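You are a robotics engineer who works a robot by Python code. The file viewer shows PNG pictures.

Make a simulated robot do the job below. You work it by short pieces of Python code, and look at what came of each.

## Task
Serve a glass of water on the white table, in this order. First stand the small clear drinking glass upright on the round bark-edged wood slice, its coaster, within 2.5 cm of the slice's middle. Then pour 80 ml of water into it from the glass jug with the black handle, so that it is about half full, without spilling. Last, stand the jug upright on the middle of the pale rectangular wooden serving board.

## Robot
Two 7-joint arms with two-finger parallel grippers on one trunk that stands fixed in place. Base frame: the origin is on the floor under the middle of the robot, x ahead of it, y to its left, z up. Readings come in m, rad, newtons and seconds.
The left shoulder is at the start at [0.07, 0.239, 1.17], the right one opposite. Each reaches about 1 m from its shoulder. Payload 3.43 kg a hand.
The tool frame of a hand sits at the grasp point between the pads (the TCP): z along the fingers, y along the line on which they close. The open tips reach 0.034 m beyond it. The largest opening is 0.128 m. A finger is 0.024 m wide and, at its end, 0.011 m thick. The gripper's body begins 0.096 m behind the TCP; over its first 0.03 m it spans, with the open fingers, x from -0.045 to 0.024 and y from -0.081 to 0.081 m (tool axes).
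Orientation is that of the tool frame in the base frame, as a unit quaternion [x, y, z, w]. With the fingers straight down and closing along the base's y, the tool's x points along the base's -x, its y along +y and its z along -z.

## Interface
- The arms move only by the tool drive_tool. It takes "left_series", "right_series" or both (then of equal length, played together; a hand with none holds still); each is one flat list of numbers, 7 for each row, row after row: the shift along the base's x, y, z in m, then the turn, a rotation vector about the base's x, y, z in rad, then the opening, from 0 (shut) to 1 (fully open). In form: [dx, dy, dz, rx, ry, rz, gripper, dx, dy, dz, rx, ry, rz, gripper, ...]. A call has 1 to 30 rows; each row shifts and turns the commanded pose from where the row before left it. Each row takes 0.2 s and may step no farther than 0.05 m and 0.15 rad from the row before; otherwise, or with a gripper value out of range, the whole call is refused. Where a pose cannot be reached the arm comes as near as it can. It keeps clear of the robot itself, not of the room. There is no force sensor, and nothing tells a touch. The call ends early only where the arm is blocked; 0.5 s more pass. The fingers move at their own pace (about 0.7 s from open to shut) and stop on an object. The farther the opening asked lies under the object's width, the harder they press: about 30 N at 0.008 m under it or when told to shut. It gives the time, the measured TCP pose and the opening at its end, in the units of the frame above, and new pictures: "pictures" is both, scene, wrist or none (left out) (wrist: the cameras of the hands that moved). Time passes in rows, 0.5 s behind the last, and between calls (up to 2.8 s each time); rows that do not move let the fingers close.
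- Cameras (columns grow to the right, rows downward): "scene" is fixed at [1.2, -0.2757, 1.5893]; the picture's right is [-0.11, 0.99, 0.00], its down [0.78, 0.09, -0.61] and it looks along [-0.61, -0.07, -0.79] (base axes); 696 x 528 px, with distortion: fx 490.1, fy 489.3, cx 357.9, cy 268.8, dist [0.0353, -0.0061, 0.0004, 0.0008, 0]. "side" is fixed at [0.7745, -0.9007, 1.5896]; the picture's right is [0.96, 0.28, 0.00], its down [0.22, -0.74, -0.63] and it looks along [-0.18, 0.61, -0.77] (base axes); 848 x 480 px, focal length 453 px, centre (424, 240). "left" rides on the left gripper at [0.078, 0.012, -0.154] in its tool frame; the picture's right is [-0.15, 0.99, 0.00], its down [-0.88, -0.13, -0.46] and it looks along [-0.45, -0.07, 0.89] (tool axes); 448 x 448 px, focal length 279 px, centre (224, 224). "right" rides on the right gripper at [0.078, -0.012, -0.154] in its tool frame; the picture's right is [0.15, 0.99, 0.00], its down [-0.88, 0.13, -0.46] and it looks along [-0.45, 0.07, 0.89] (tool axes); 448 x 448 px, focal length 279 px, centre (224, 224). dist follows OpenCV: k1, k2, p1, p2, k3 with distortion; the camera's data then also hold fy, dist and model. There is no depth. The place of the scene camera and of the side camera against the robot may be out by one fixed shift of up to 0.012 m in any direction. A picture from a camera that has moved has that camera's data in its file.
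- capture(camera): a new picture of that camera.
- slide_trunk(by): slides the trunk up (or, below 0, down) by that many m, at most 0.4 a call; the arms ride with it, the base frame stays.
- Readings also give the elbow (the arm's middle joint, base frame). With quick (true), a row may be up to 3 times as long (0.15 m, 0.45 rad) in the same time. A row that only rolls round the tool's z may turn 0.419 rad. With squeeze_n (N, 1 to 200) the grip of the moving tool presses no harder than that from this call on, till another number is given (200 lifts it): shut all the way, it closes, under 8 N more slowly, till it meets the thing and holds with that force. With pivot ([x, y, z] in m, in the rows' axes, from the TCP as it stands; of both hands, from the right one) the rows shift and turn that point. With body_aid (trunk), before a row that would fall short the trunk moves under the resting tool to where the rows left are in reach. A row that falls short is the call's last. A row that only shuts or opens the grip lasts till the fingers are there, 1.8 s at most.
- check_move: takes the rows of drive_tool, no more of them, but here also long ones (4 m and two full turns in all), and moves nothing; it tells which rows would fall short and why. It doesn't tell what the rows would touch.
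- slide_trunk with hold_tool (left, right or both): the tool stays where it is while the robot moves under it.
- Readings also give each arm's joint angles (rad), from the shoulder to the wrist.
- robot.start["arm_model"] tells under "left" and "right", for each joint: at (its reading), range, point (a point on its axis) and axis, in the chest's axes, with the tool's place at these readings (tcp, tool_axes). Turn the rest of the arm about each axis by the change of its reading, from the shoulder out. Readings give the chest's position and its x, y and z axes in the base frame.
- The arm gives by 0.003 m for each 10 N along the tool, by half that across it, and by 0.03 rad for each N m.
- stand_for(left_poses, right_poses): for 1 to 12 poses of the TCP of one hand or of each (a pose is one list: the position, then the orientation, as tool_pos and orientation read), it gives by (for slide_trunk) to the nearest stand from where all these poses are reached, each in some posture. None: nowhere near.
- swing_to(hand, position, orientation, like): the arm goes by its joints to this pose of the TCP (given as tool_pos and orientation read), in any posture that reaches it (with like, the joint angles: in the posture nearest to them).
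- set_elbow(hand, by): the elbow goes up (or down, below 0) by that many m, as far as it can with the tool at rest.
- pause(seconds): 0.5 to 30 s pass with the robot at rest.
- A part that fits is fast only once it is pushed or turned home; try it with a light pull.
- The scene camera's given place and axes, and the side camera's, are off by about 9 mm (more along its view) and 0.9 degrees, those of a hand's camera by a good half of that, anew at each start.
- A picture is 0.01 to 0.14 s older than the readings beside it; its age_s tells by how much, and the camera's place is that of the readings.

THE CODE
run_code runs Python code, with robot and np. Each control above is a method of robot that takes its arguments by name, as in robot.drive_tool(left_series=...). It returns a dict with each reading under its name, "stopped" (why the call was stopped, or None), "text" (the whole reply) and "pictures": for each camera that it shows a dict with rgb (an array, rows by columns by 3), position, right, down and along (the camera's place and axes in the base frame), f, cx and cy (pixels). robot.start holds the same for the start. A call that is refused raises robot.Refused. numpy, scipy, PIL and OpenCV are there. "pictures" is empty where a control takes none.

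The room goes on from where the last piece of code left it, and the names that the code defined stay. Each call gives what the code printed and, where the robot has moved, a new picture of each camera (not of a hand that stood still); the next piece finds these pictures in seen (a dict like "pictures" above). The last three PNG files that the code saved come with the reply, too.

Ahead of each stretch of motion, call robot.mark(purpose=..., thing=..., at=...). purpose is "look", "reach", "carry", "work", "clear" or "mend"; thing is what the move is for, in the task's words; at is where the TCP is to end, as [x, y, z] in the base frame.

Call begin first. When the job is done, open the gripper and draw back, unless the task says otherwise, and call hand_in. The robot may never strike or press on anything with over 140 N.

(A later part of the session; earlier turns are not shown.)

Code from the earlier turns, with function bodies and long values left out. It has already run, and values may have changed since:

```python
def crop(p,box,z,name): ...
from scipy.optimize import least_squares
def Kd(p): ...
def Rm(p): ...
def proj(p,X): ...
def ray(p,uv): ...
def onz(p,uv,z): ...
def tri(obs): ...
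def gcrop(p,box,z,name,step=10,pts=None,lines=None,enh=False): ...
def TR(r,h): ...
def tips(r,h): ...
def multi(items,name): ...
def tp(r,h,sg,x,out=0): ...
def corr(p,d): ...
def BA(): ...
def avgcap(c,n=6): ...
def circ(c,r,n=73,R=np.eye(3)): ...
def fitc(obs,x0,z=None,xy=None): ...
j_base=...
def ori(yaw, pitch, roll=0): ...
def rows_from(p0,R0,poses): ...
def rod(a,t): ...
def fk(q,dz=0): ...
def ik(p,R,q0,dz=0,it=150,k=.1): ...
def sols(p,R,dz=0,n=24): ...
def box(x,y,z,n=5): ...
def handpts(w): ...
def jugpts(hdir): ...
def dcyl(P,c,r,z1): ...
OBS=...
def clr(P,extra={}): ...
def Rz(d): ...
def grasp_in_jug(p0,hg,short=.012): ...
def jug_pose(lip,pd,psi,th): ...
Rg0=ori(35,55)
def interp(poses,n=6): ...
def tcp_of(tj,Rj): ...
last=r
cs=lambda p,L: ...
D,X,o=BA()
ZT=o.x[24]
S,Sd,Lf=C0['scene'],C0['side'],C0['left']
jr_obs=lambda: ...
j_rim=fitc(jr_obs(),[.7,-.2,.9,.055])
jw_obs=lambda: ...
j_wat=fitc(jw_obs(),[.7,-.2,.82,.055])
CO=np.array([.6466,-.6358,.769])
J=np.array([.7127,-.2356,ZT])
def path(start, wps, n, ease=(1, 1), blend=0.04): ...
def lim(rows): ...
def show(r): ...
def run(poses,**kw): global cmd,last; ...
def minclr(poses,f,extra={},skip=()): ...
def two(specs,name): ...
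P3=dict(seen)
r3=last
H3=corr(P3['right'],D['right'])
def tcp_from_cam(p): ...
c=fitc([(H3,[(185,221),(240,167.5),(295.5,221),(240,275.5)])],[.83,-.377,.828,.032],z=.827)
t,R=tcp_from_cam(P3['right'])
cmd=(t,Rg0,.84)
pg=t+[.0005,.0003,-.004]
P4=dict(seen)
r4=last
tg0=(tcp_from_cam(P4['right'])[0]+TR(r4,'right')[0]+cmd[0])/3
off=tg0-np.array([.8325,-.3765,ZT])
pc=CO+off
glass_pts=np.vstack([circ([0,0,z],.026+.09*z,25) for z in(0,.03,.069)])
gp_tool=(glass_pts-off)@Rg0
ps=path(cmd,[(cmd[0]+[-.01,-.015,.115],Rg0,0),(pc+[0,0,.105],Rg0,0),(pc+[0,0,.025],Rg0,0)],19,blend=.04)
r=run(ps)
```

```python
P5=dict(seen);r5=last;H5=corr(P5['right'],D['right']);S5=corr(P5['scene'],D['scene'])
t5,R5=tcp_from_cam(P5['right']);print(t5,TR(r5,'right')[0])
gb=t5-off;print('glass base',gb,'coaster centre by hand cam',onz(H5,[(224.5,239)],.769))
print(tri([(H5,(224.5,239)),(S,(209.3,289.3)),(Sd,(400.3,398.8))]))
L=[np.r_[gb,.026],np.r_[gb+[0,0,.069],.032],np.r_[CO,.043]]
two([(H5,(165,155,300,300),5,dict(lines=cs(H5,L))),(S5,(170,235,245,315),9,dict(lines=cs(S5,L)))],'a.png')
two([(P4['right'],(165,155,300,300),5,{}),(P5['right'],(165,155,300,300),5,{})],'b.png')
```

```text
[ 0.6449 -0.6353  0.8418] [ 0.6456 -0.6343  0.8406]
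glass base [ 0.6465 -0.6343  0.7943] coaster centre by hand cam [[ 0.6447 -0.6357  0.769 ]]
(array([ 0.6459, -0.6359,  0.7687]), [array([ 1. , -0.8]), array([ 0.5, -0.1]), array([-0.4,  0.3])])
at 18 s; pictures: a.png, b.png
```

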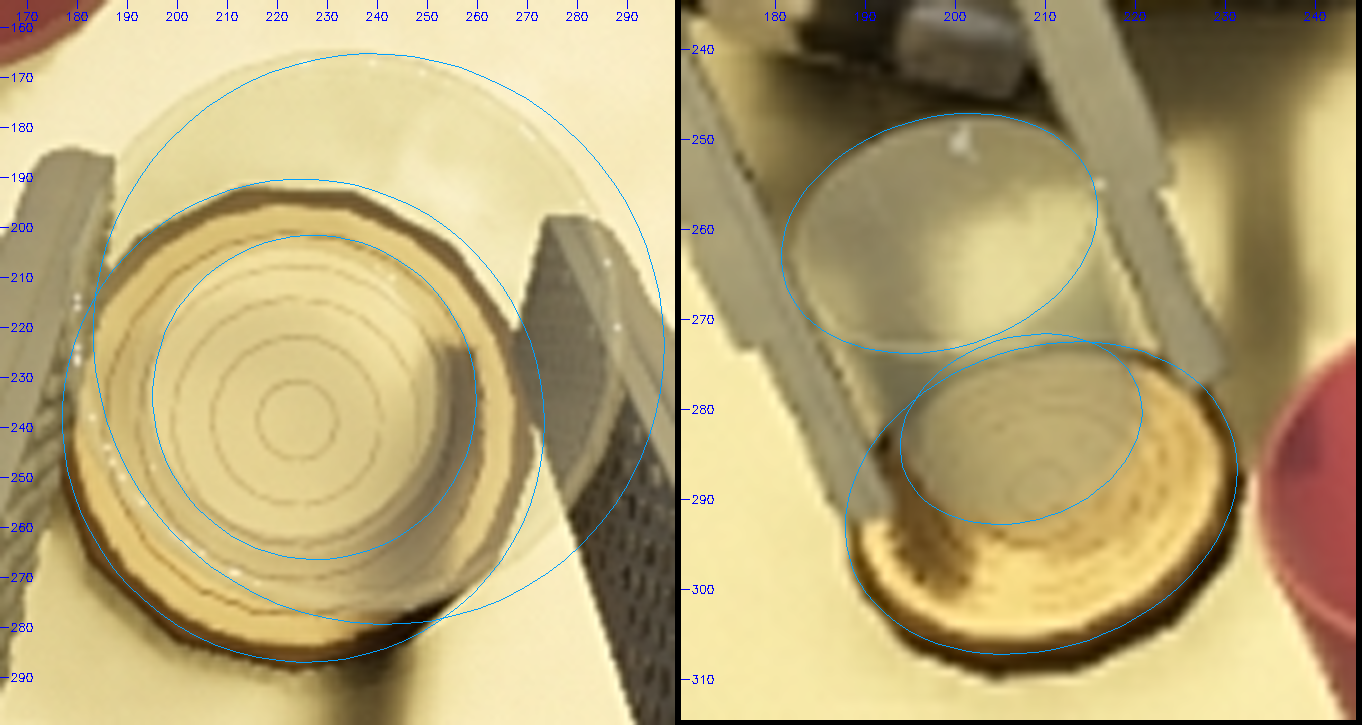

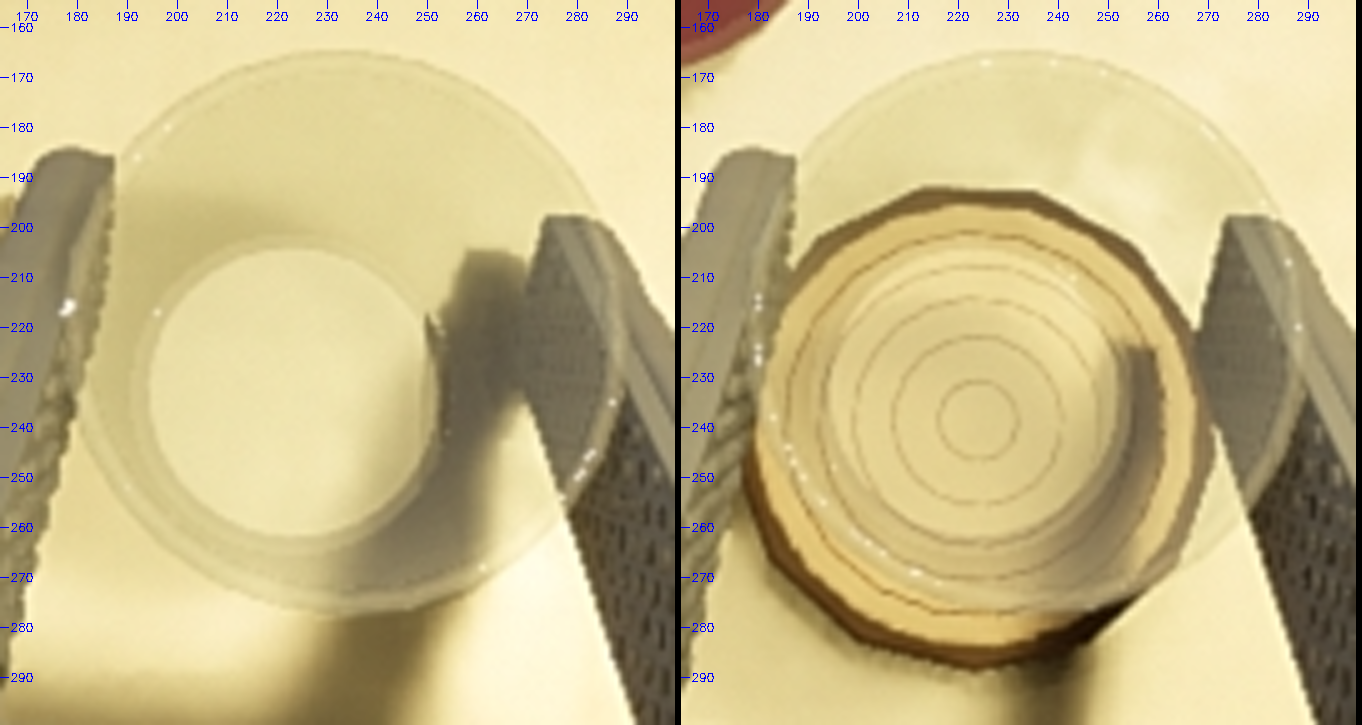

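```python
pp=cmd[0]+[0,-.003,-.026]
r=run(path(cmd,[(pp,Rg0,0)],5))
```

```text
t 19.4 stopped None tcp [ 0.6454 -0.6371  0.8182] cmd-meas [-0.0005 -0.0027 -0.0027] [-0.12  0.2   0.34] w 0.0619 q [0.981, 1.26, -1.178, 1.152, -1.15, 0.923, -0.963]
at 19 s; pictures: scene, right, side
```

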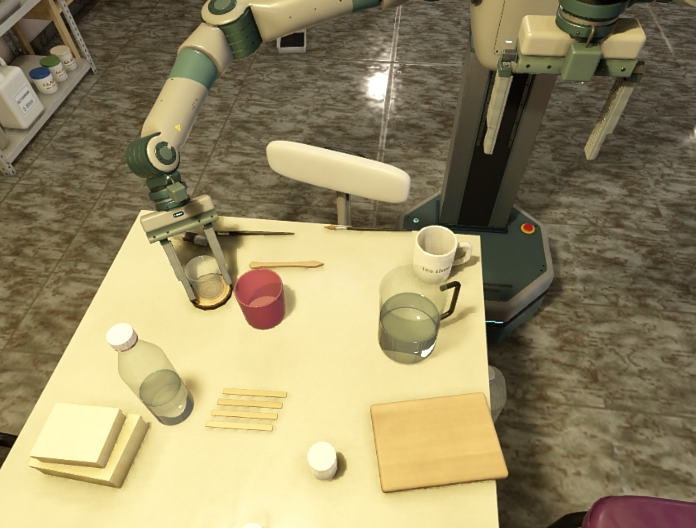

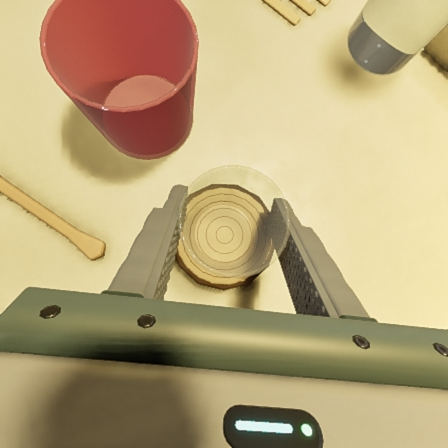

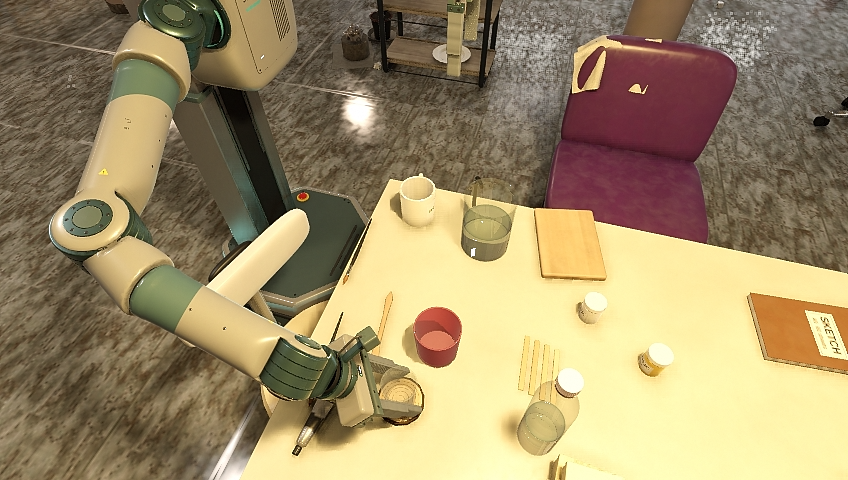

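```python
P6=dict(seen);r6=last;print(tcp_from_cam(P6['right'])[0])
YJ=55;P0J=20;HG=.09
tg,Rg=grasp_in_jug(P0J,HG,.012)
pJ,RJ=tcp_of(J,Rz(YJ));preJ=pJ-RJ[:,2]*.105
print(pJ,preJ)
o1=[(cmd[0],Rg0,.72)]
up=cmd[0]+[-.04,-.025,.105]
ps=path((cmd[0],Rg0,.72),[(up,Rg0,.8),(np.array([.6,-.47,.935]),ori(48,32),1.),(preJ,RJ,1.)],20,blend=.04)
print(lim(rows_from(cmd[0],cmd[1],ps)),minclr(ps,lambda g:handpts(.128*g),{'glass':(CO[:2],.0325,.838)}))
print(robot.check_move(right_series=rows_from(cmd[0],cmd[1],ps))['text'])
robot.mark(purpose='clear',thing='small clear drinking glass',at=[float(v) for v in up])
r=run(o1)
if abs(r['right_width']-.092)<.004:
    robot.mark(purpose='reach',thing='glass jug',at=[float(v) for v in pJ])
    r=run(ps)
```

```text
[ 0.6442 -0.6389  0.8188]
[ 0.7062 -0.2448  0.8532] [ 0.6496 -0.3257  0.8891]
(np.float64(0.0315), np.float64(0.074)) {'glass': 0.012, 'table': 0.018, 'red': 0.03, 'jug': 0.04}
every row is in reach
t 20.1 stopped None tcp [ 0.6459 -0.6363  0.8149] cmd-meas [-0.001  -0.0035  0.0006] [-0.26  0.04  0.16] w 0.0921 q [0.976, 1.258, -1.178, 1.15, -1.147, 0.92, -0.969]
t 24.4 stopped None tcp [ 0.6499 -0.3245  0.8898] cmd-meas [-0.0003 -0.0012 -0.0007] [-0.1   0.05  0.29] w 0.1259 q [0.822, 1.197, -1.121, 1.712, -0.641, 0.468, -1.358]
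at 24 s; pictures: scene, right, side
```

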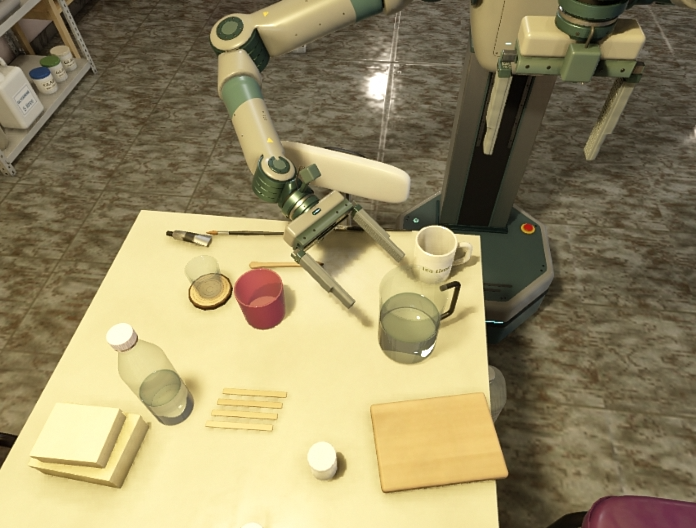

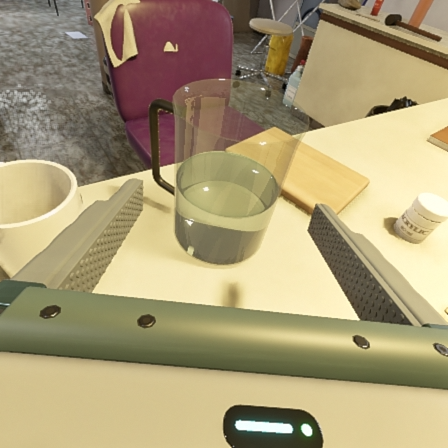

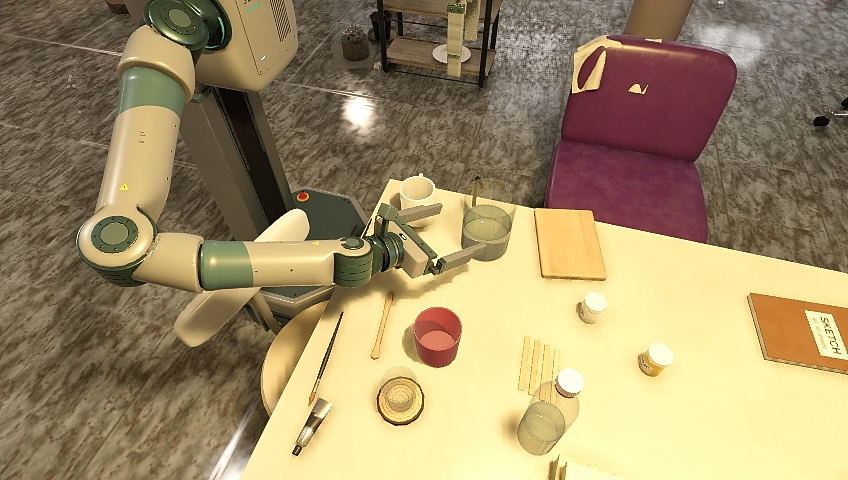

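```python
P7=dict(seen);r7=last
A7={c:avgcap(c,4) for c in('scene','side','right')};H7=A7['right']
gcrop(H7,(135,65,330,275),6,'a.png',10,lines=cs(H7,(j_rim,j_base,j_wat)))
gcrop(H7,(135,65,330,275),6,'b.png',10,enh=1)
L=[np.r_[CO,.026],np.r_[CO+[0,0,.069],.032]]
two([(A7['scene'],(175,245,240,315),10,dict(lines=cs(A7['scene'],L))),(A7['side'],(368,360,432,430),10,dict(lines=cs(A7['side'],L)))],'c.png')
print(tcp_from_cam(P7['right'])[0])
```

```text
[ 0.6487 -0.325   0.8896]
at 24 s; pictures: a.png, b.png, c.png
```

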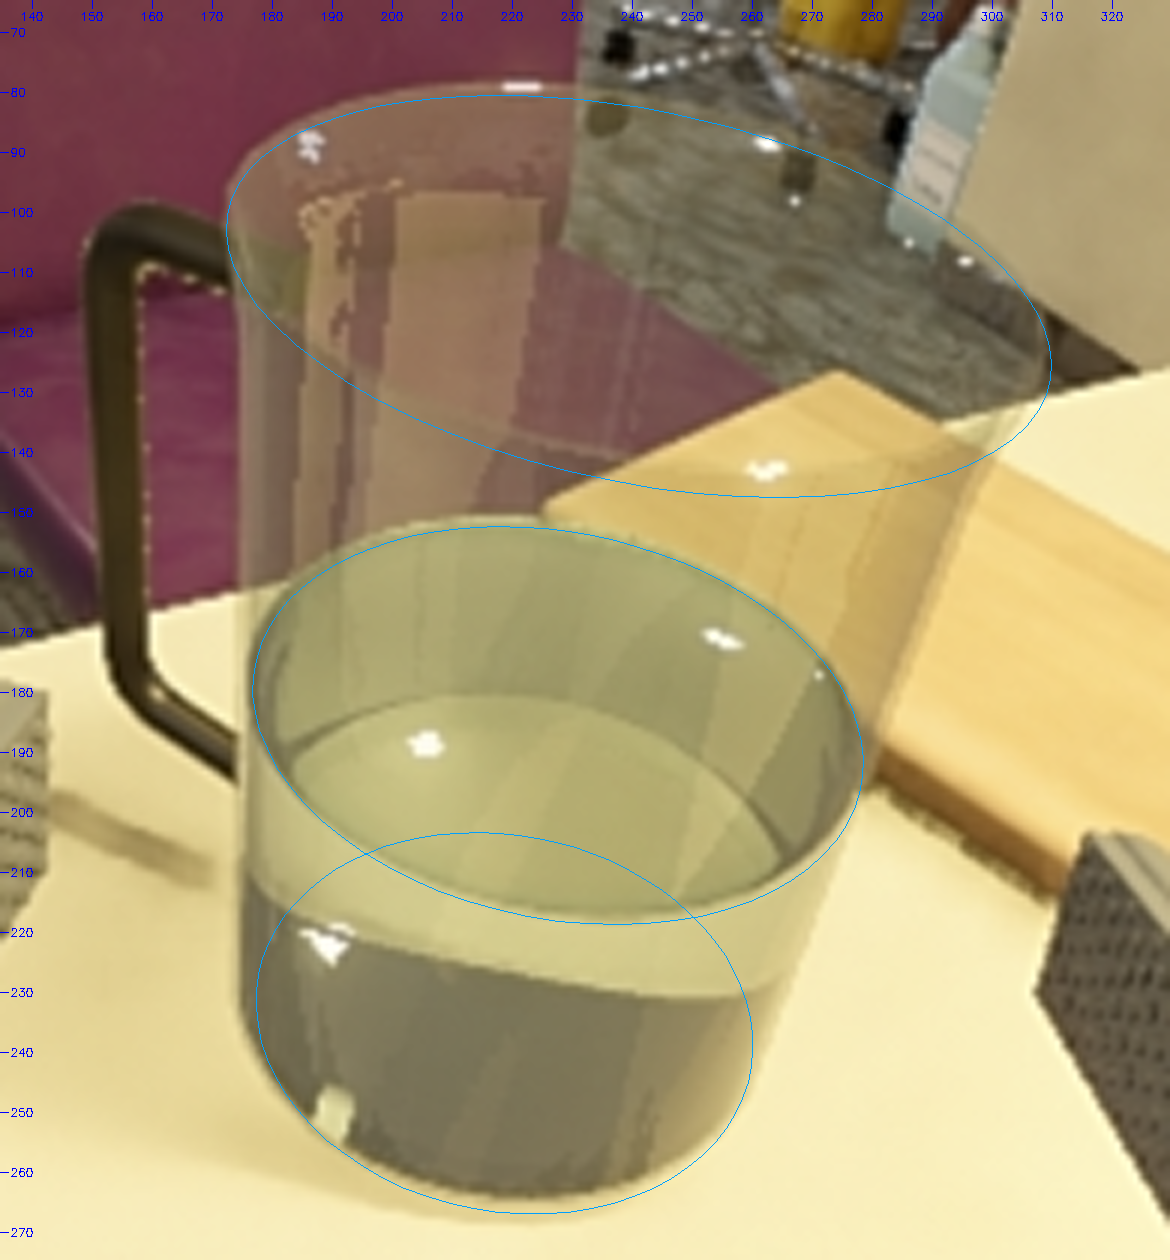

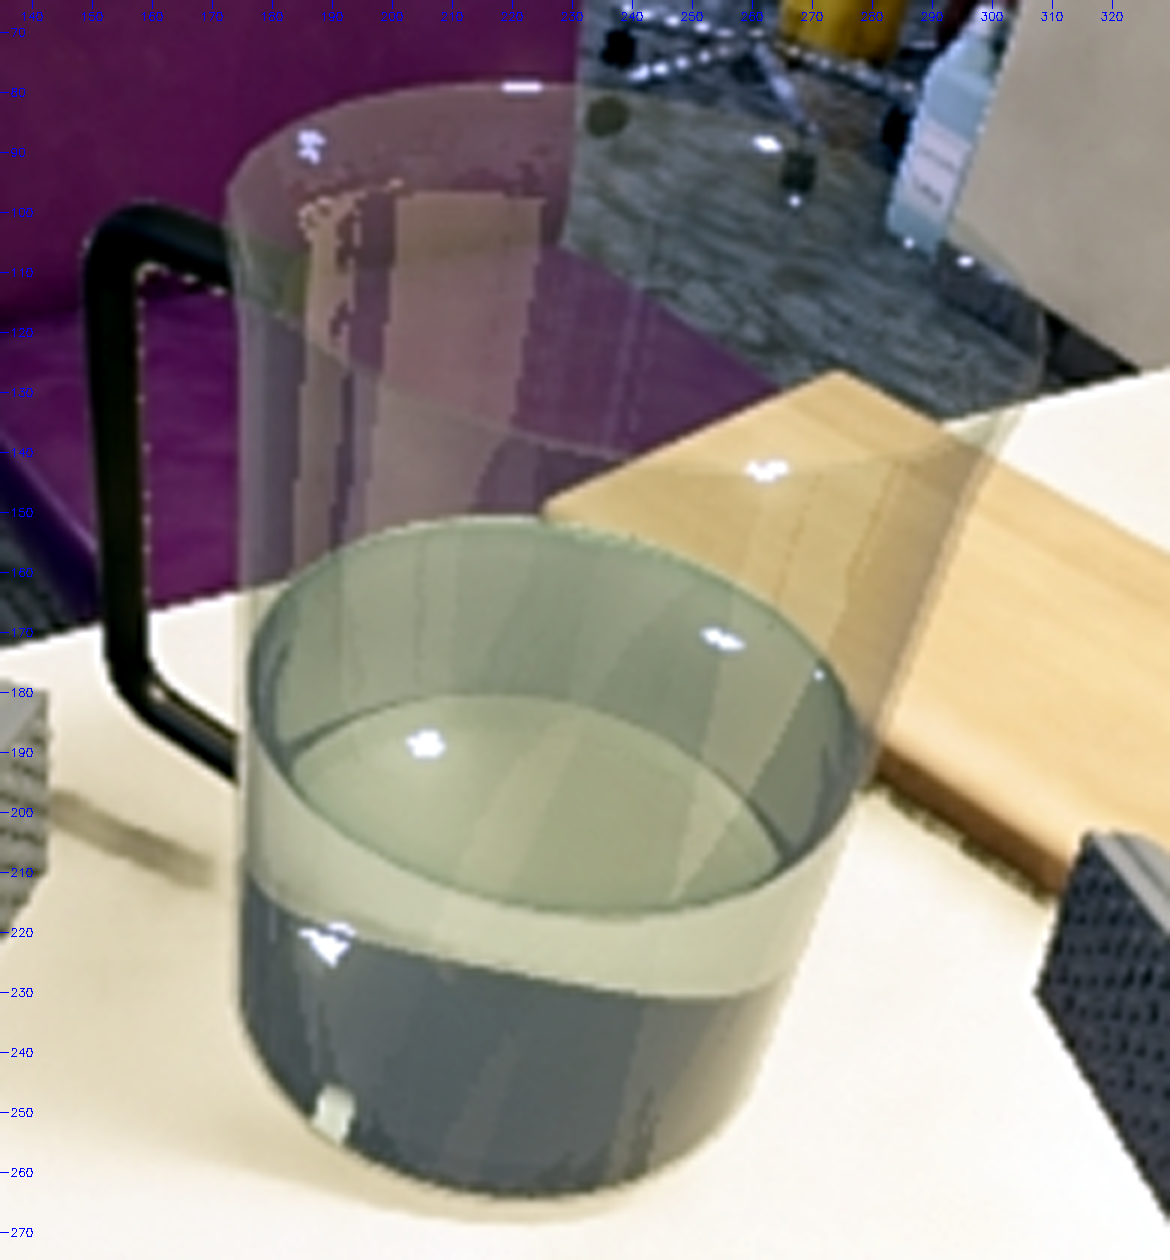

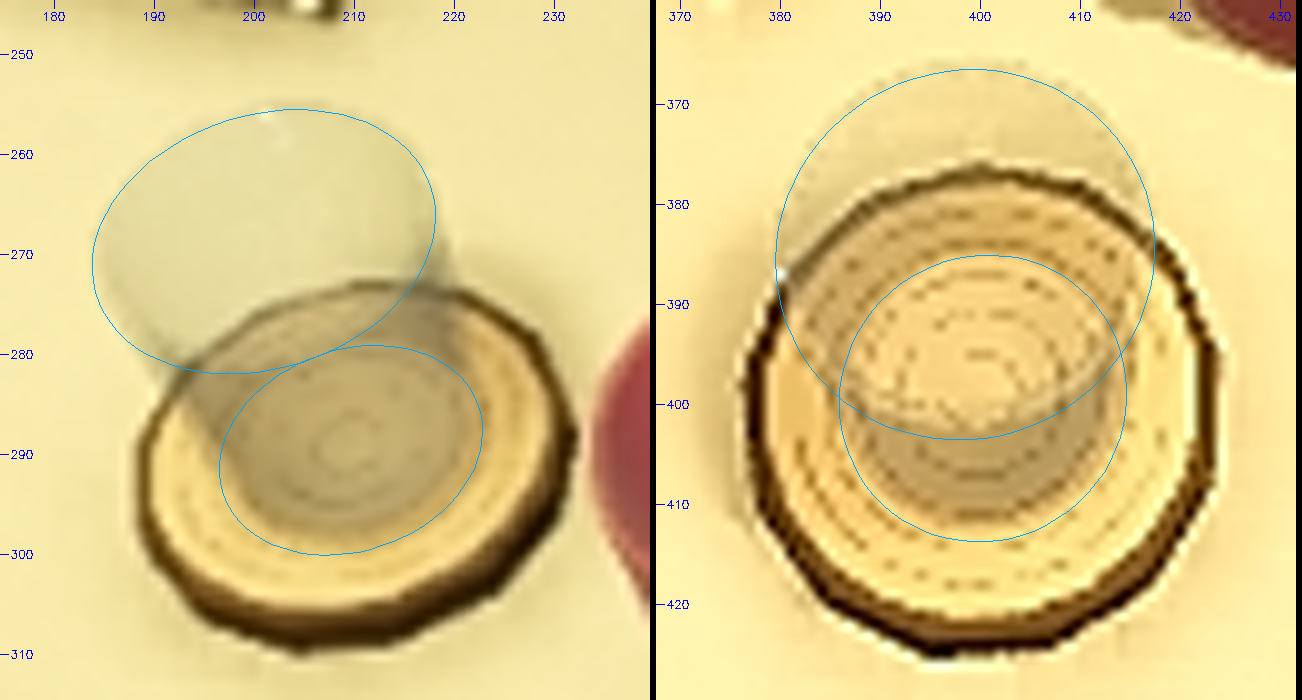

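```python
rim7=[(172,99),(177,89.5),(195,81),(215,78.2),(240,80),(308.7,122),(305,132),(285,142),(262,144.3),(235,141),(205,132.5),(186,122)]
wat7=[(176,178),(180,165),(195,154),(217,150.4),(240,154),(260,163.5),(273,176),(278,191),(273,204),(260,213.7),(237,217.5),(215,214.5),(195,205.5),(182,194)]
jr=fitc(jr_obs()+[(H7,rim7)],j_rim);jw=fitc(jw_obs()+[(H7,wat7)],j_wat)
jr7=fitc([(H7,rim7)],jr,z=jr[2]);jw7=fitc([(H7,wat7)],jw,z=jw[2])
def sil(p,uvs,xy):
    out=[]
    for uv in uvs:
        v=ray(p,uv)[0];d=np.r_[xy,0]-p['position'];u=(d[:2]@v[:2])/(v[:2]@v[:2]);Q=p['position']+u*v
        out.append((round(Q[2]-ZT,3),round(float(np.cross(np.r_[v[:2],0],np.r_[d[:2],0])[2]/np.linalg.norm(v[:2])),4)))
    return out
print(sil(H7,[(173.2,115),(173.6,150),(173.8,190),(174,230),(302,140),(291.5,166),(280.5,195),(271,220),(262,244)],jw7[:2]))
t7,R7=tcp_from_cam(P7['right']);print('axis in tool',R7.T@(jw7[:3]-t7),R7.T@(jr7[:3]-t7))
hh=tri([(S,(456.5,284.5)),(Sd,(477,178.5)),(H7,(154,105))]);print(hh,np.degrees(np.arctan2(*(hh[0][:2]-jw[:2])[::-1])),np.linalg.norm(hh[0][:2]-jw[:2]))
# finger mid-plane as the hand camera itself sees it
for nm,p_,rr,a_,b_ in(('open',H7,r7,(141.3,180.5),(316.5,203.5)),('grip',corr(P4['right'],D['right']),r4,(187.5,186),(273.5,198))):
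    t_,R_=tcp_from_cam((P7 if nm=='open' else P4)['right'])
    for uv in(a_,b_):
        v=R_.T@ray(p_,uv)[0];o_=R_.T@(p_['position']-t_);print(nm,o_+v*(.034-o_[2])/v[2],rr['right_width']/2)
```

```text
[ 0.7129 -0.2353  0.9182  0.0571] rms mm 1.36
[ 0.713  -0.2359  0.8411  0.0525] rms mm 1.37
[ 0.7126 -0.2337  0.9182  0.0569] rms mm 0.46
[ 0.7129 -0.2344  0.8411  0.053 ] rms mm 0.42
[(np.float64(0.147), -0.0562), (np.float64(0.113), -0.0553), (np.float64(0.065), -0.0543), (np.float64(0.002), -0.053), (np.float64(0.148), 0.0554), (np.float64(0.122), 0.0552), (np.float64(0.087), 0.0555), (np.float64(0.051), 0.0558), (np.float64(0.01), 0.0562)]
axis in tool [-0.0074 -0.0002  0.1209] [ 0.0651 -0.0009  0.0949]
(array([ 0.6692, -0.159 ,  0.8892]), [array([ 0.5, -0.4]), array([-0.3, -0.3]), array([1.7, 1.3])]) 119.63120463948091 0.08841268139038835
open [ 0.0108 -0.067   0.034 ] 0.06295
open [0.0119 0.0605 0.034 ] 0.06295
grip [ 0.0115 -0.0347  0.034 ] 0.03095
grip [0.0115 0.028  0.034 ] 0.03095
at 24 s; pictures: none, as the robot has not moved
```

```python
J=np.array([.7129,-.2353,ZT])
target=cmd[0]+RJ[:,2]*.105+RJ[:,1]*.002
ps=path(cmd,[(target,RJ,1.)],8)
r=run(ps,squeeze_n=200)
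```

```text
t 26.7 stopped None tcp [ 0.7072 -0.2461  0.8531] cmd-meas [0.0007 0.0001 0.0001] [-0.22 -0.12  0.14] w 0.1259 q [0.916, 0.981, -1.229, 1.587, -0.777, 0.386, -1.257]
at 27 s; pictures: scene, right, side
```

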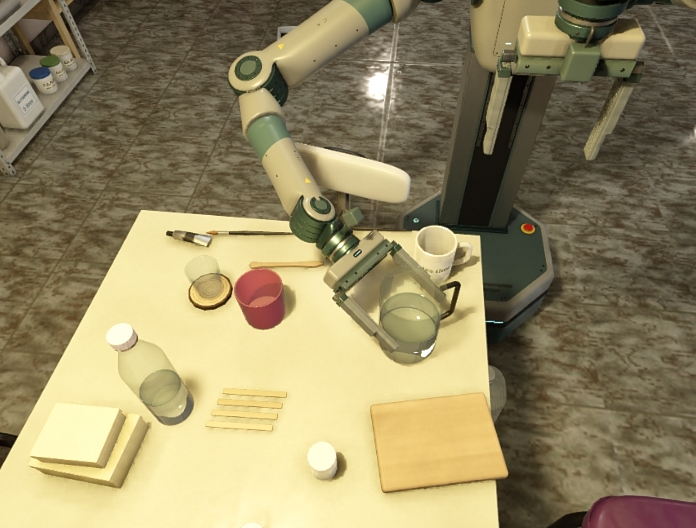

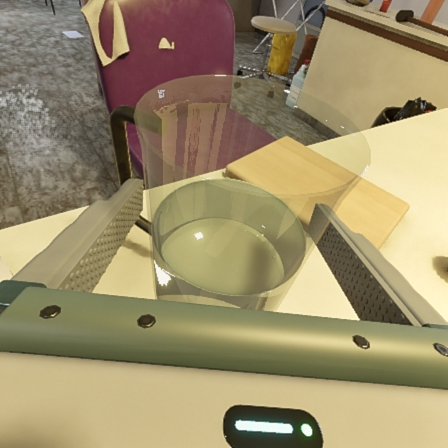

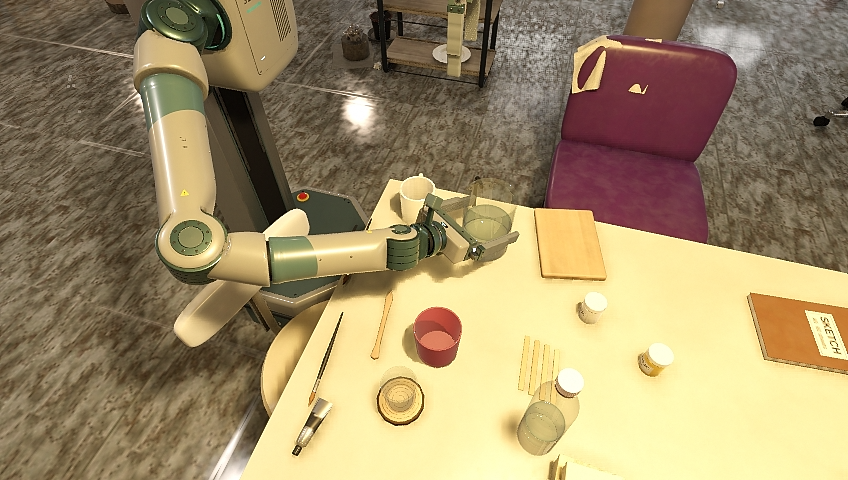

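```python
P8=dict(seen);r8=last
r=run([(cmd[0],cmd[1],0.)],squeeze_n=50)
print(r['text'])
```

```text
t 27.6 stopped None tcp [ 0.7087 -0.246   0.8529] cmd-meas [-0.0008  0.      0.0003] [-0.31 -0.24  0.35] w 0.1103 q [0.916, 0.981, -1.229, 1.587, -0.775, 0.386, -1.255]
time_s: 27.6
left_tool_pos: [0.6038, -0.0844, 1.1621]
left_orientation: [0.0, 1.0, 0.001, -0.001]
left_width: 0.1278
left_joint angles: [1.92, 0.033, -1.459, 1.253, -1.274, 1.789, -1.869]
left_elbow: [0.4699, 0.22, 1.3174]
right_tool_pos: [0.7087, -0.246, 0.8529]
right_orientation: [0.728, 0.374, 0.509, -0.266]
right_width: 0.1103
right_joint angles: [0.916, 0.981, -1.229, 1.587, -0.775, 0.386, -1.255]
right_elbow: [0.2851, -0.5779, 1.0172]
right joints allow a turn about the tool's z of: [5.76, -2.094]
trunk travel left (down, up): [-0.65, 0.29]
chest position: [0.0053, -0.0023, 1.1685]
chest axes: [[1.0, 0.0, -0.0045], [0.0, 1.0, 0.002], [0.0045, -0.002, 1.0]]
at 28 s; pictures: scene, right, side
```

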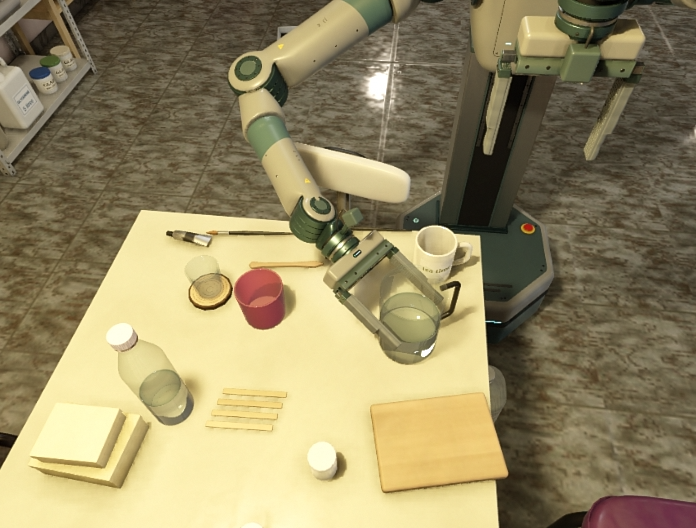

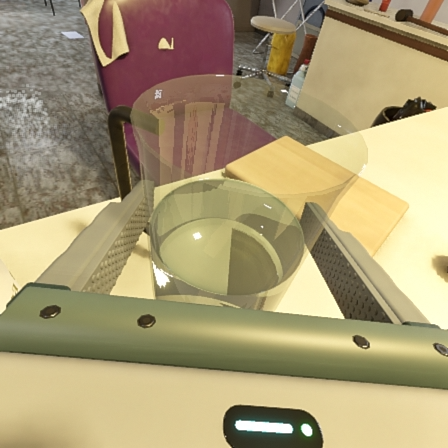

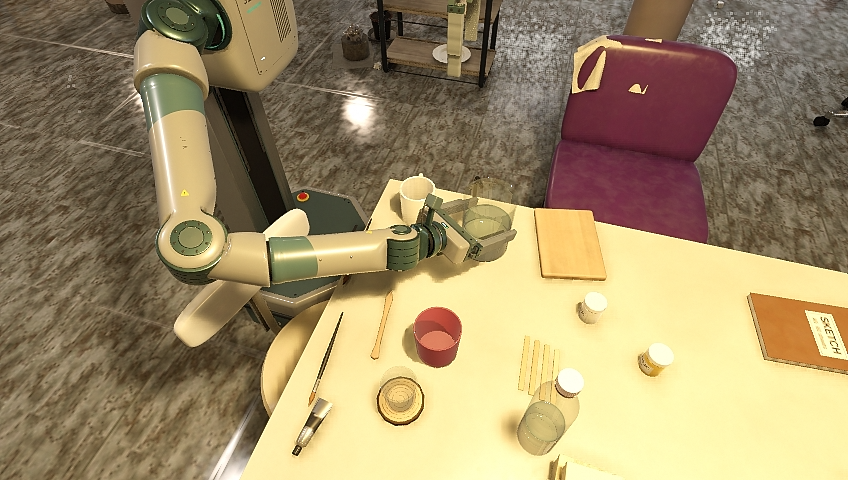

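```python
P9=dict(seen);r9=last;H9=avgcap('right',6)
gcrop(H9,(100,60,250,210),8,'a.png',10,enh=1)
gcrop(H9,(240,60,390,215),8,'b.png',10,enh=1)
gcrop(H9,(135,170,320,315),7,'c.png',10,enh=1)
```

```text
at 28 s; pictures: a.png, b.png, c.png
```

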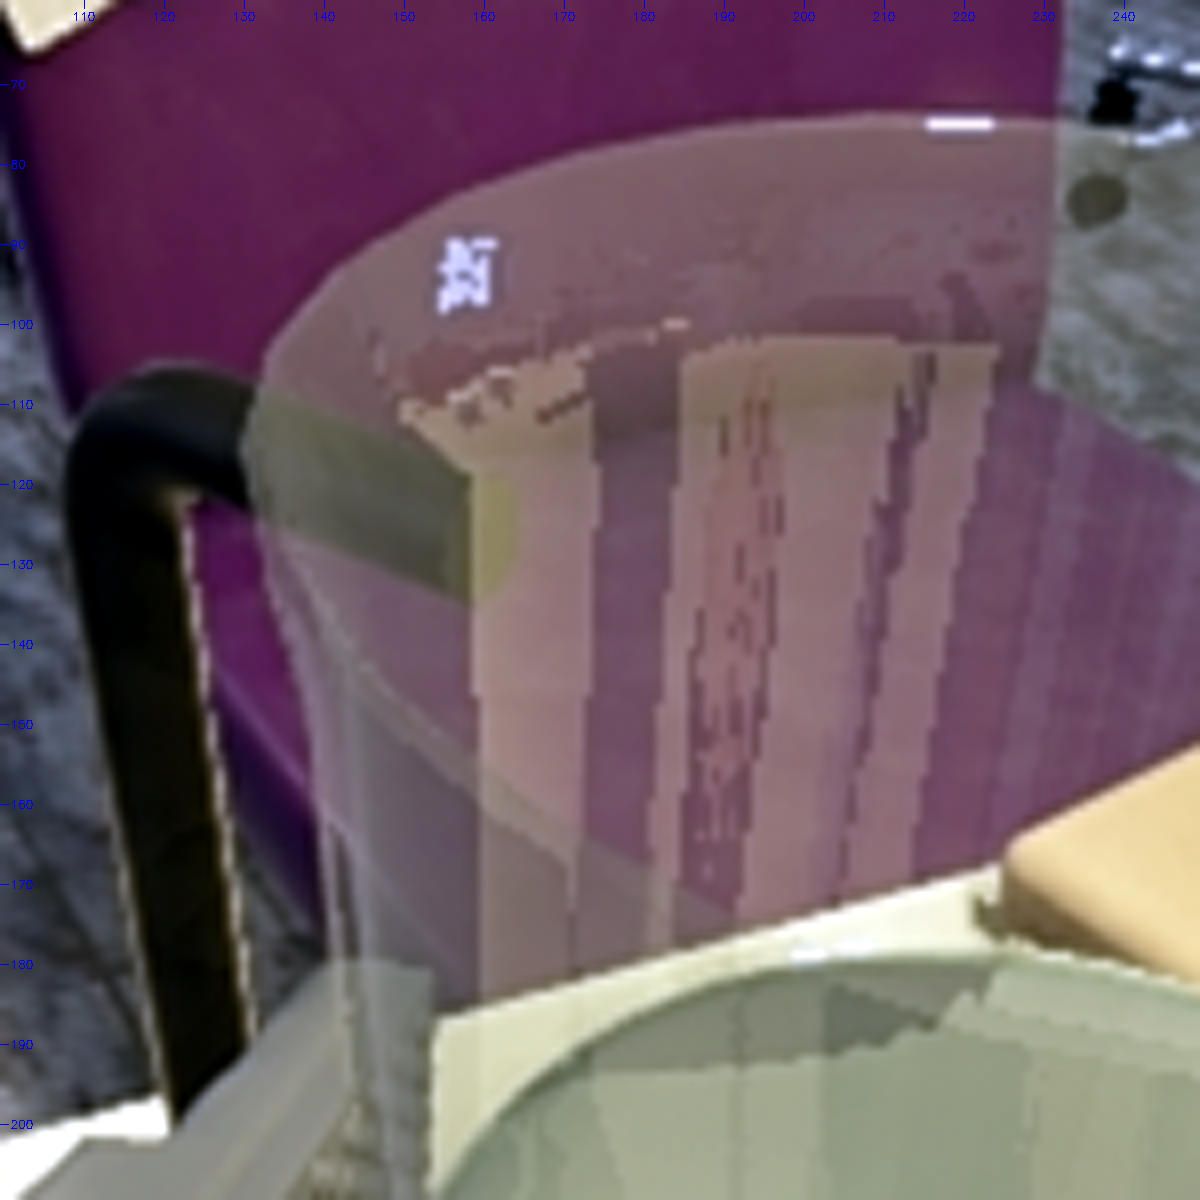

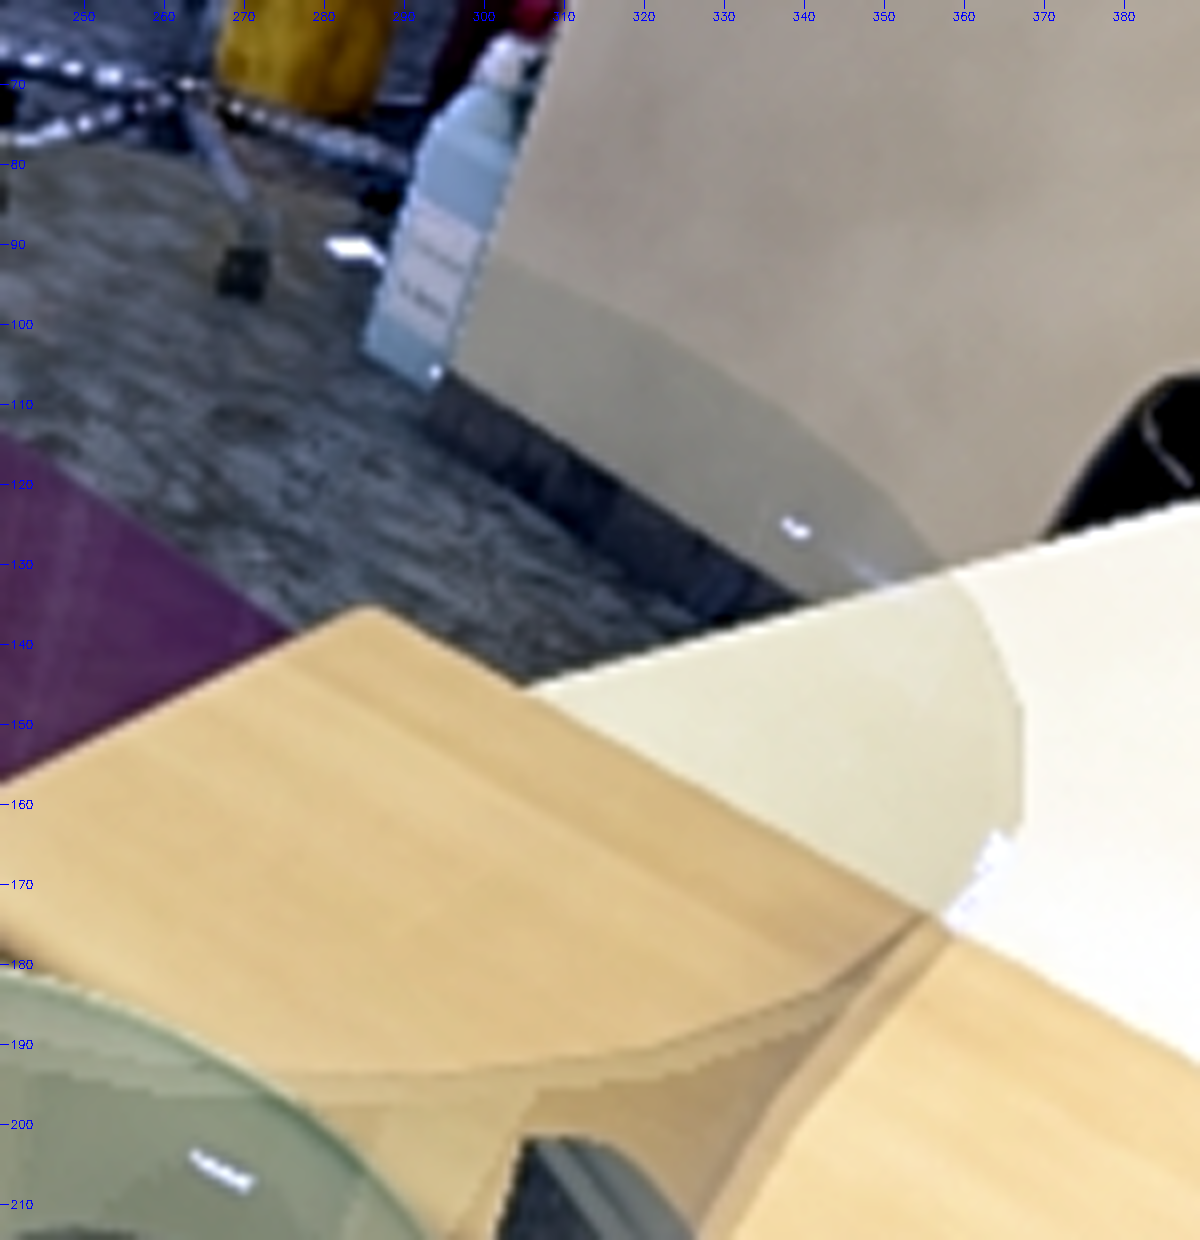

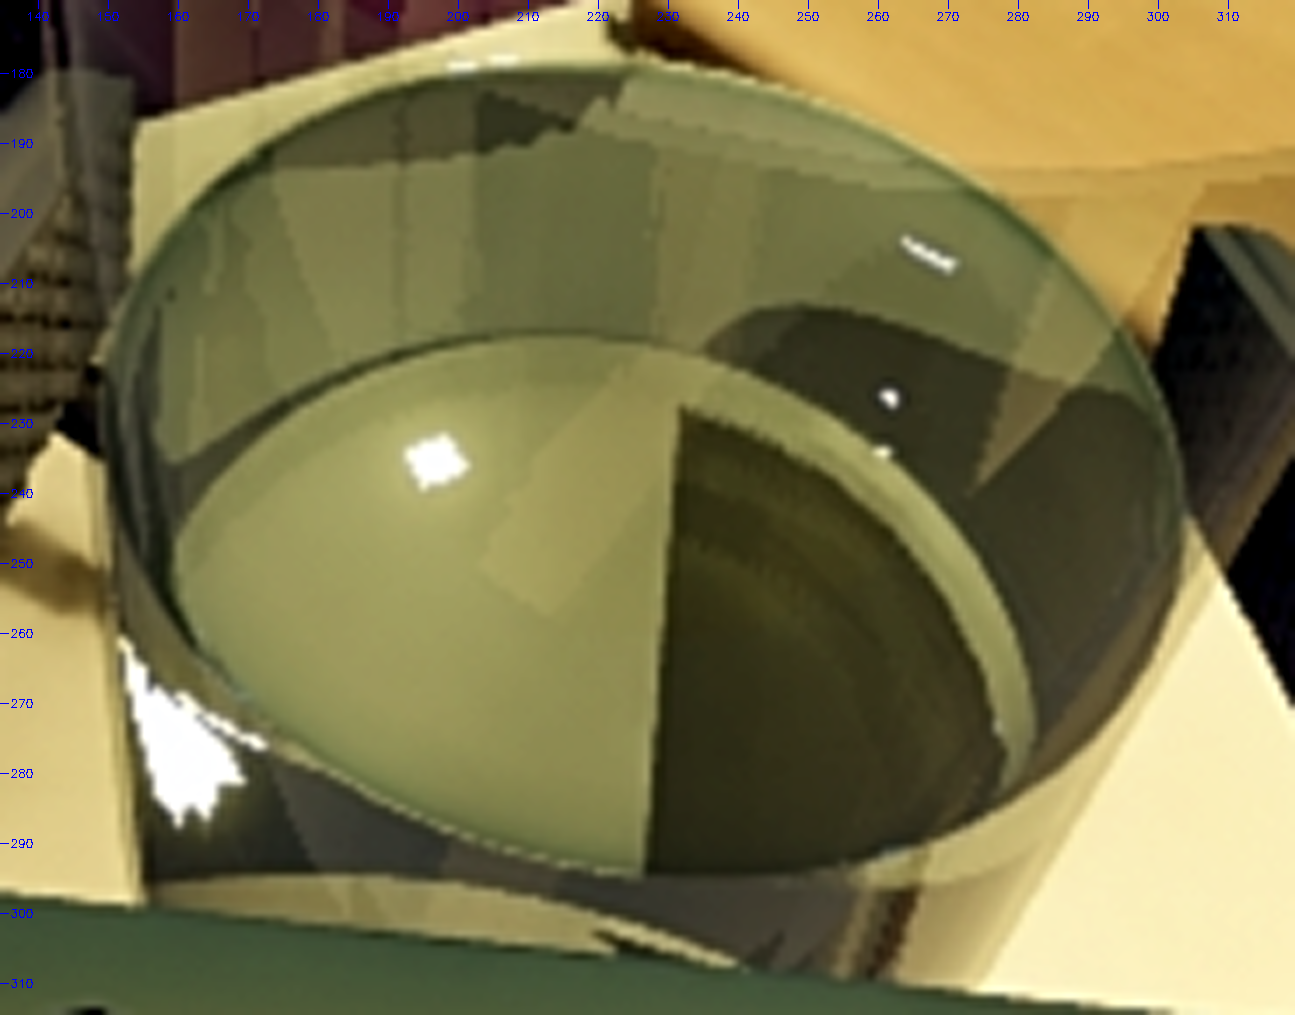

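```python
rim9=[(129.5,115),(133,103),(143,91.5),(157,83.3),(175,77.5),(195,74.2),(215,73.4),(232,74.3),(305,93.5),(320,100.5),(340,113.5),(355,127.5),(364,140),(367.6,155),(340,187),(320,194),(300,197.2),(280,197.8),(260,196.5),(240,193),(190,177),(170,167),(150,152)]
rin9=[(350,177.5),(340,184),(320,190.5),(300,193.3),(280,193.7)]
wat9=[(148.6,226),(152,212),(160,200),(175,188),(195,180.5),(215,178.2),(235,179.5),(255,185.5),(275,196.5),(290,210),(300,226),(303.8,243),(300,262),(290,276),(275,286.5),(255,293),(235,295.2),(215,293.5),(195,286.8),(175,276),(160,261)]
sil9=[(138,146),(140,160),(150,250),(153,280),(346,189),(338,201),(332,213),(308,255),(292,283),(277,307)]
def fit9(Rb=.0556):
    def res(x):
        r=list(np.linalg.norm(onz(H9,rim9,x[2])[:,:2]-x[:2],axis=1)-x[3])+list(np.linalg.norm(onz(H9,wat9,x[4])[:,:2]-x[:2],axis=1)-x[5])
        r+=[abs(b)-Rb for a,b in sil_(H9,sil9,x[:2])]
        return np.array(r)*1e3
    o=least_squares(res,[.713,-.235,.918,.057,.841,.053]);print(o.x,np.sqrt((o.fun**2).mean()),o.fun[-10:].round(1));return o.x
def sil_(p,uvs,xy):
    out=[]
    for uv in uvs:
        v=ray(p,uv)[0];d=np.r_[xy,0]-p['position'];out.append((0,(v[0]*d[1]-v[1]*d[0])/np.linalg.norm(v[:2])))
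    return out
x9=fit9();print('inner rim',(np.linalg.norm(onz(H9,rin9,x9[2])[:,:2]-x9[:2],axis=1)))
print(fitc([(H9,rim9)],j_rim,z=.918),fitc([(H9,wat9)],j_wat,z=.841))
t9,R9=tcp_from_cam(P9['right']);print(t9)
# volume held against tilt
def held(th,Hin,ri,rl):
    xs=np.linspace(-ri,ri,801);w=2*np.sqrt(np.maximum(ri**2-xs**2,0));hh=np.clip(Hin-(rl-xs)*np.tan(np.radians(th)),0,Hin)
    return np.trapezoid(w*hh,xs)*1e6
free=x9[2]-x9[4];ri=x9[5];Hin=.159-.004
V0=np.pi*ri**2*(Hin-free)*1e6;print('free',free,'V0',V0)
for th in np.arange(52,62,1.):print(th,round(V0-held(th,Hin,ri,ri+.002),1),end=' | ')
```

```text
[ 0.7173 -0.23    0.916   0.0581  0.8364  0.0542] 0.4799272384361682 [ 0.5  0.1 -1.2 -1.6 -0.1 -0.5  0.   0.6  1.1  0.8]
inner rim [0.0556 0.0559 0.0559 0.0559 0.0559]
[ 0.714  -0.233   0.918   0.0562] rms mm 0.28
[ 0.7144 -0.2333  0.841   0.0525] rms mm 0.27
[ 0.714  -0.233   0.918   0.0562] [ 0.7144 -0.2333  0.841   0.0525]
[ 0.7104 -0.2444  0.8514]
free 0.07952650563858799 V0 696.4133587157642
52.0 -70.1 | 53.0 -45.7 | 54.0 -20.1 | 55.0 6.7 | 56.0 34.3 | 57.0 62.2 | 58.0 90.2 | 59.0 118.2 | 60.0 145.9 | 61.0 173.5 |
at 28 s; pictures: none, as the robot has not moved
```

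```python
# jug pose in the commanded tool frame
Jn=np.array([.7133,-.2342,ZT]);tJ=(TR(r9,'right')[0]+t9+cmd[0])/3;print(tJ,cmd[0])
tg=Rz(YJ).T@(cmd[0]-Jn);Rg=Rz(YJ).T@cmd[1];print(tg)
JH=.159;JR=.057;PD=-35;PSI=-75
def lipat(back,h,side=0):
    a=np.radians(PD);return CO+[-back*np.cos(a)-side*np.sin(a),-back*np.sin(a)+side*np.cos(a),.069+h]
p45=tcp_of(*jug_pose(lipat(.016,.06),PD,PSI,45))
robot.mark(purpose='carry',thing='glass jug, to the glass',at=[float(v) for v in p45[0]])
r=run(path(cmd,[(cmd[0]+[0,-.005,.07],cmd[1],0.)],8))
a=H9['rgb'];
```

```text
[ 0.709  -0.2455  0.8525] [ 0.7079 -0.246   0.8532]
[-0.0128 -0.0023  0.0941]
t 29.7 stopped None tcp [ 0.7083 -0.2486  0.9215] cmd-meas [-0.0004 -0.0024  0.0017] [-0.14 -0.08  0.2 ] w 0.1103 q [1.098, 1.051, -1.337, 1.679, -0.827, 0.377, -1.08]
at 30 s; pictures: scene, right, side
```

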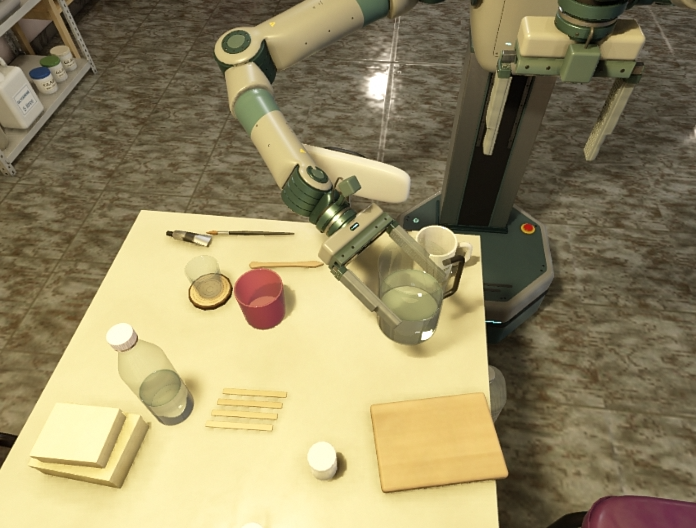

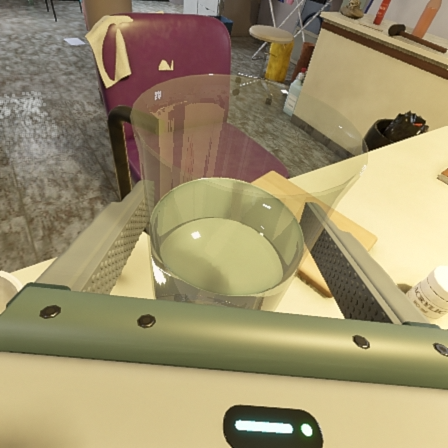

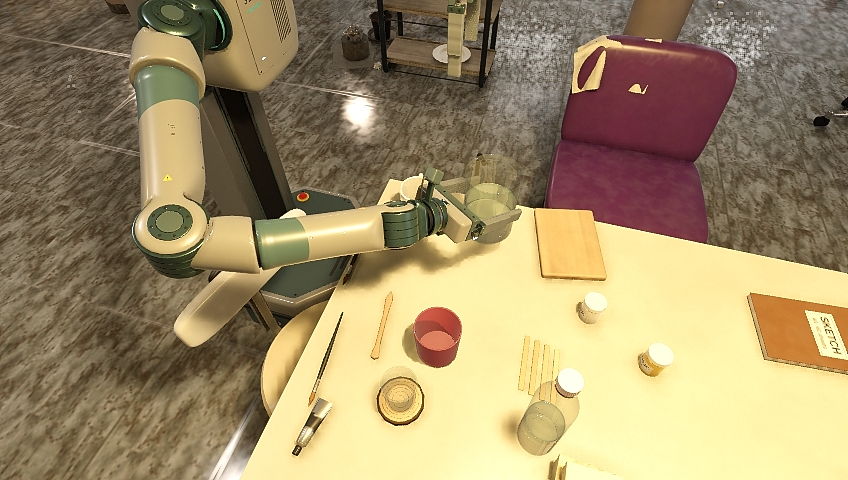

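```python
OBS.pop('jug',None)
jp_tool=(jugpts(np.radians(64.6))-tg)@Rg
load=lambda g:np.vstack([handpts(.111),jp_tool])
GL={'glass':(CO[:2],.0325,.838)}
def pour_pose(th,back,h,side=0):
    t,R=tcp_of(*jug_pose(lipat(back,h,side),PD,PSI,th));return (t,R,0.)
w1=(np.array([.68,-.31,.968]),Rz(-3)@cmd[1],0.)
pu=pour_pose(6,.04,.175);w2=(np.array([.59,-.5,.968]),pu[1],0.)
w3=pour_pose(25,.028,.115);w4=pour_pose(45,.016,.056)
print(w2[0],w3[0],w4[0])
ps=path(cmd,[w1,w2,w3,w4],28,blend=.04)
print(lim(rows_from(cmd[0],cmd[1],ps)),minclr(ps,load,GL),minclr(ps[-1:],load,GL))
for th,b,h in((50,.014,.04),(54,.012,.028),(57,.012,.026),(60,.012,.026)):print(th,pour_pose(th,b,h)[0],minclr([pour_pose(th,b,h)],load,GL))
print(robot.check_move(right_series=rows_from(cmd[0],cmd[1],[w1,w2,w3,w4,pour_pose(54,.012,.028),pour_pose(62,.012,.026),w4,w3]))['text'])
def cam_at(pose):
    t,R=pose[:2];Rt=Rm(dict(right=[.1466,.9892,0],down=[-.8815,.1307,-.4537],along=[-.4488,.0665,.8911]));Rc=Rt@R.T
    return corr(dict(position=t+R@[.078,-.0105,-.154],right=Rc[0],down=Rc[1],along=Rc[2],f=279.3,cx=224,cy=224),D['right'])
hp=cam_at(pour_pose(57,.012,.026));hp['rgb']=seen['right']['rgb']
gcrop(hp,(0,0,448,448),2,'a.png',40,lines=cs(hp,[np.r_[CO,.026],np.r_[CO+[0,0,.069],.032],np.r_[CO+[0,0,.04],.027]]))
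```

```text
[ 0.59  -0.5    0.968] [ 0.5507 -0.5844  0.9187] [ 0.5549 -0.5873  0.8892]
(np.float64(0.0231), np.float64(0.076)) {'red': 0.014, 'table': 0.016, 'glass': 0.016, 'tube2': 0.065} {'table': 0.016, 'glass': 0.017, 'red': 0.042, 'tube2': 0.065}
50 [ 0.5564 -0.5884  0.8808] {'table': 0.01, 'glass': 0.019, 'red': 0.037, 'tube2': 0.054}
54 [ 0.5584 -0.5898  0.8748] {'table': 0.007, 'glass': 0.011, 'red': 0.033, 'tube2': 0.046}
57 [ 0.5589 -0.5902  0.8774] {'glass': 0.011, 'table': 0.012, 'red': 0.034, 'tube2': 0.047}
60 [ 0.5595 -0.5906  0.8818] {'glass': 0.013, 'table': 0.019, 'red': 0.036, 'tube2': 0.05}
every row is in reach
at 30 s; pictures: scene, side, a.png
```

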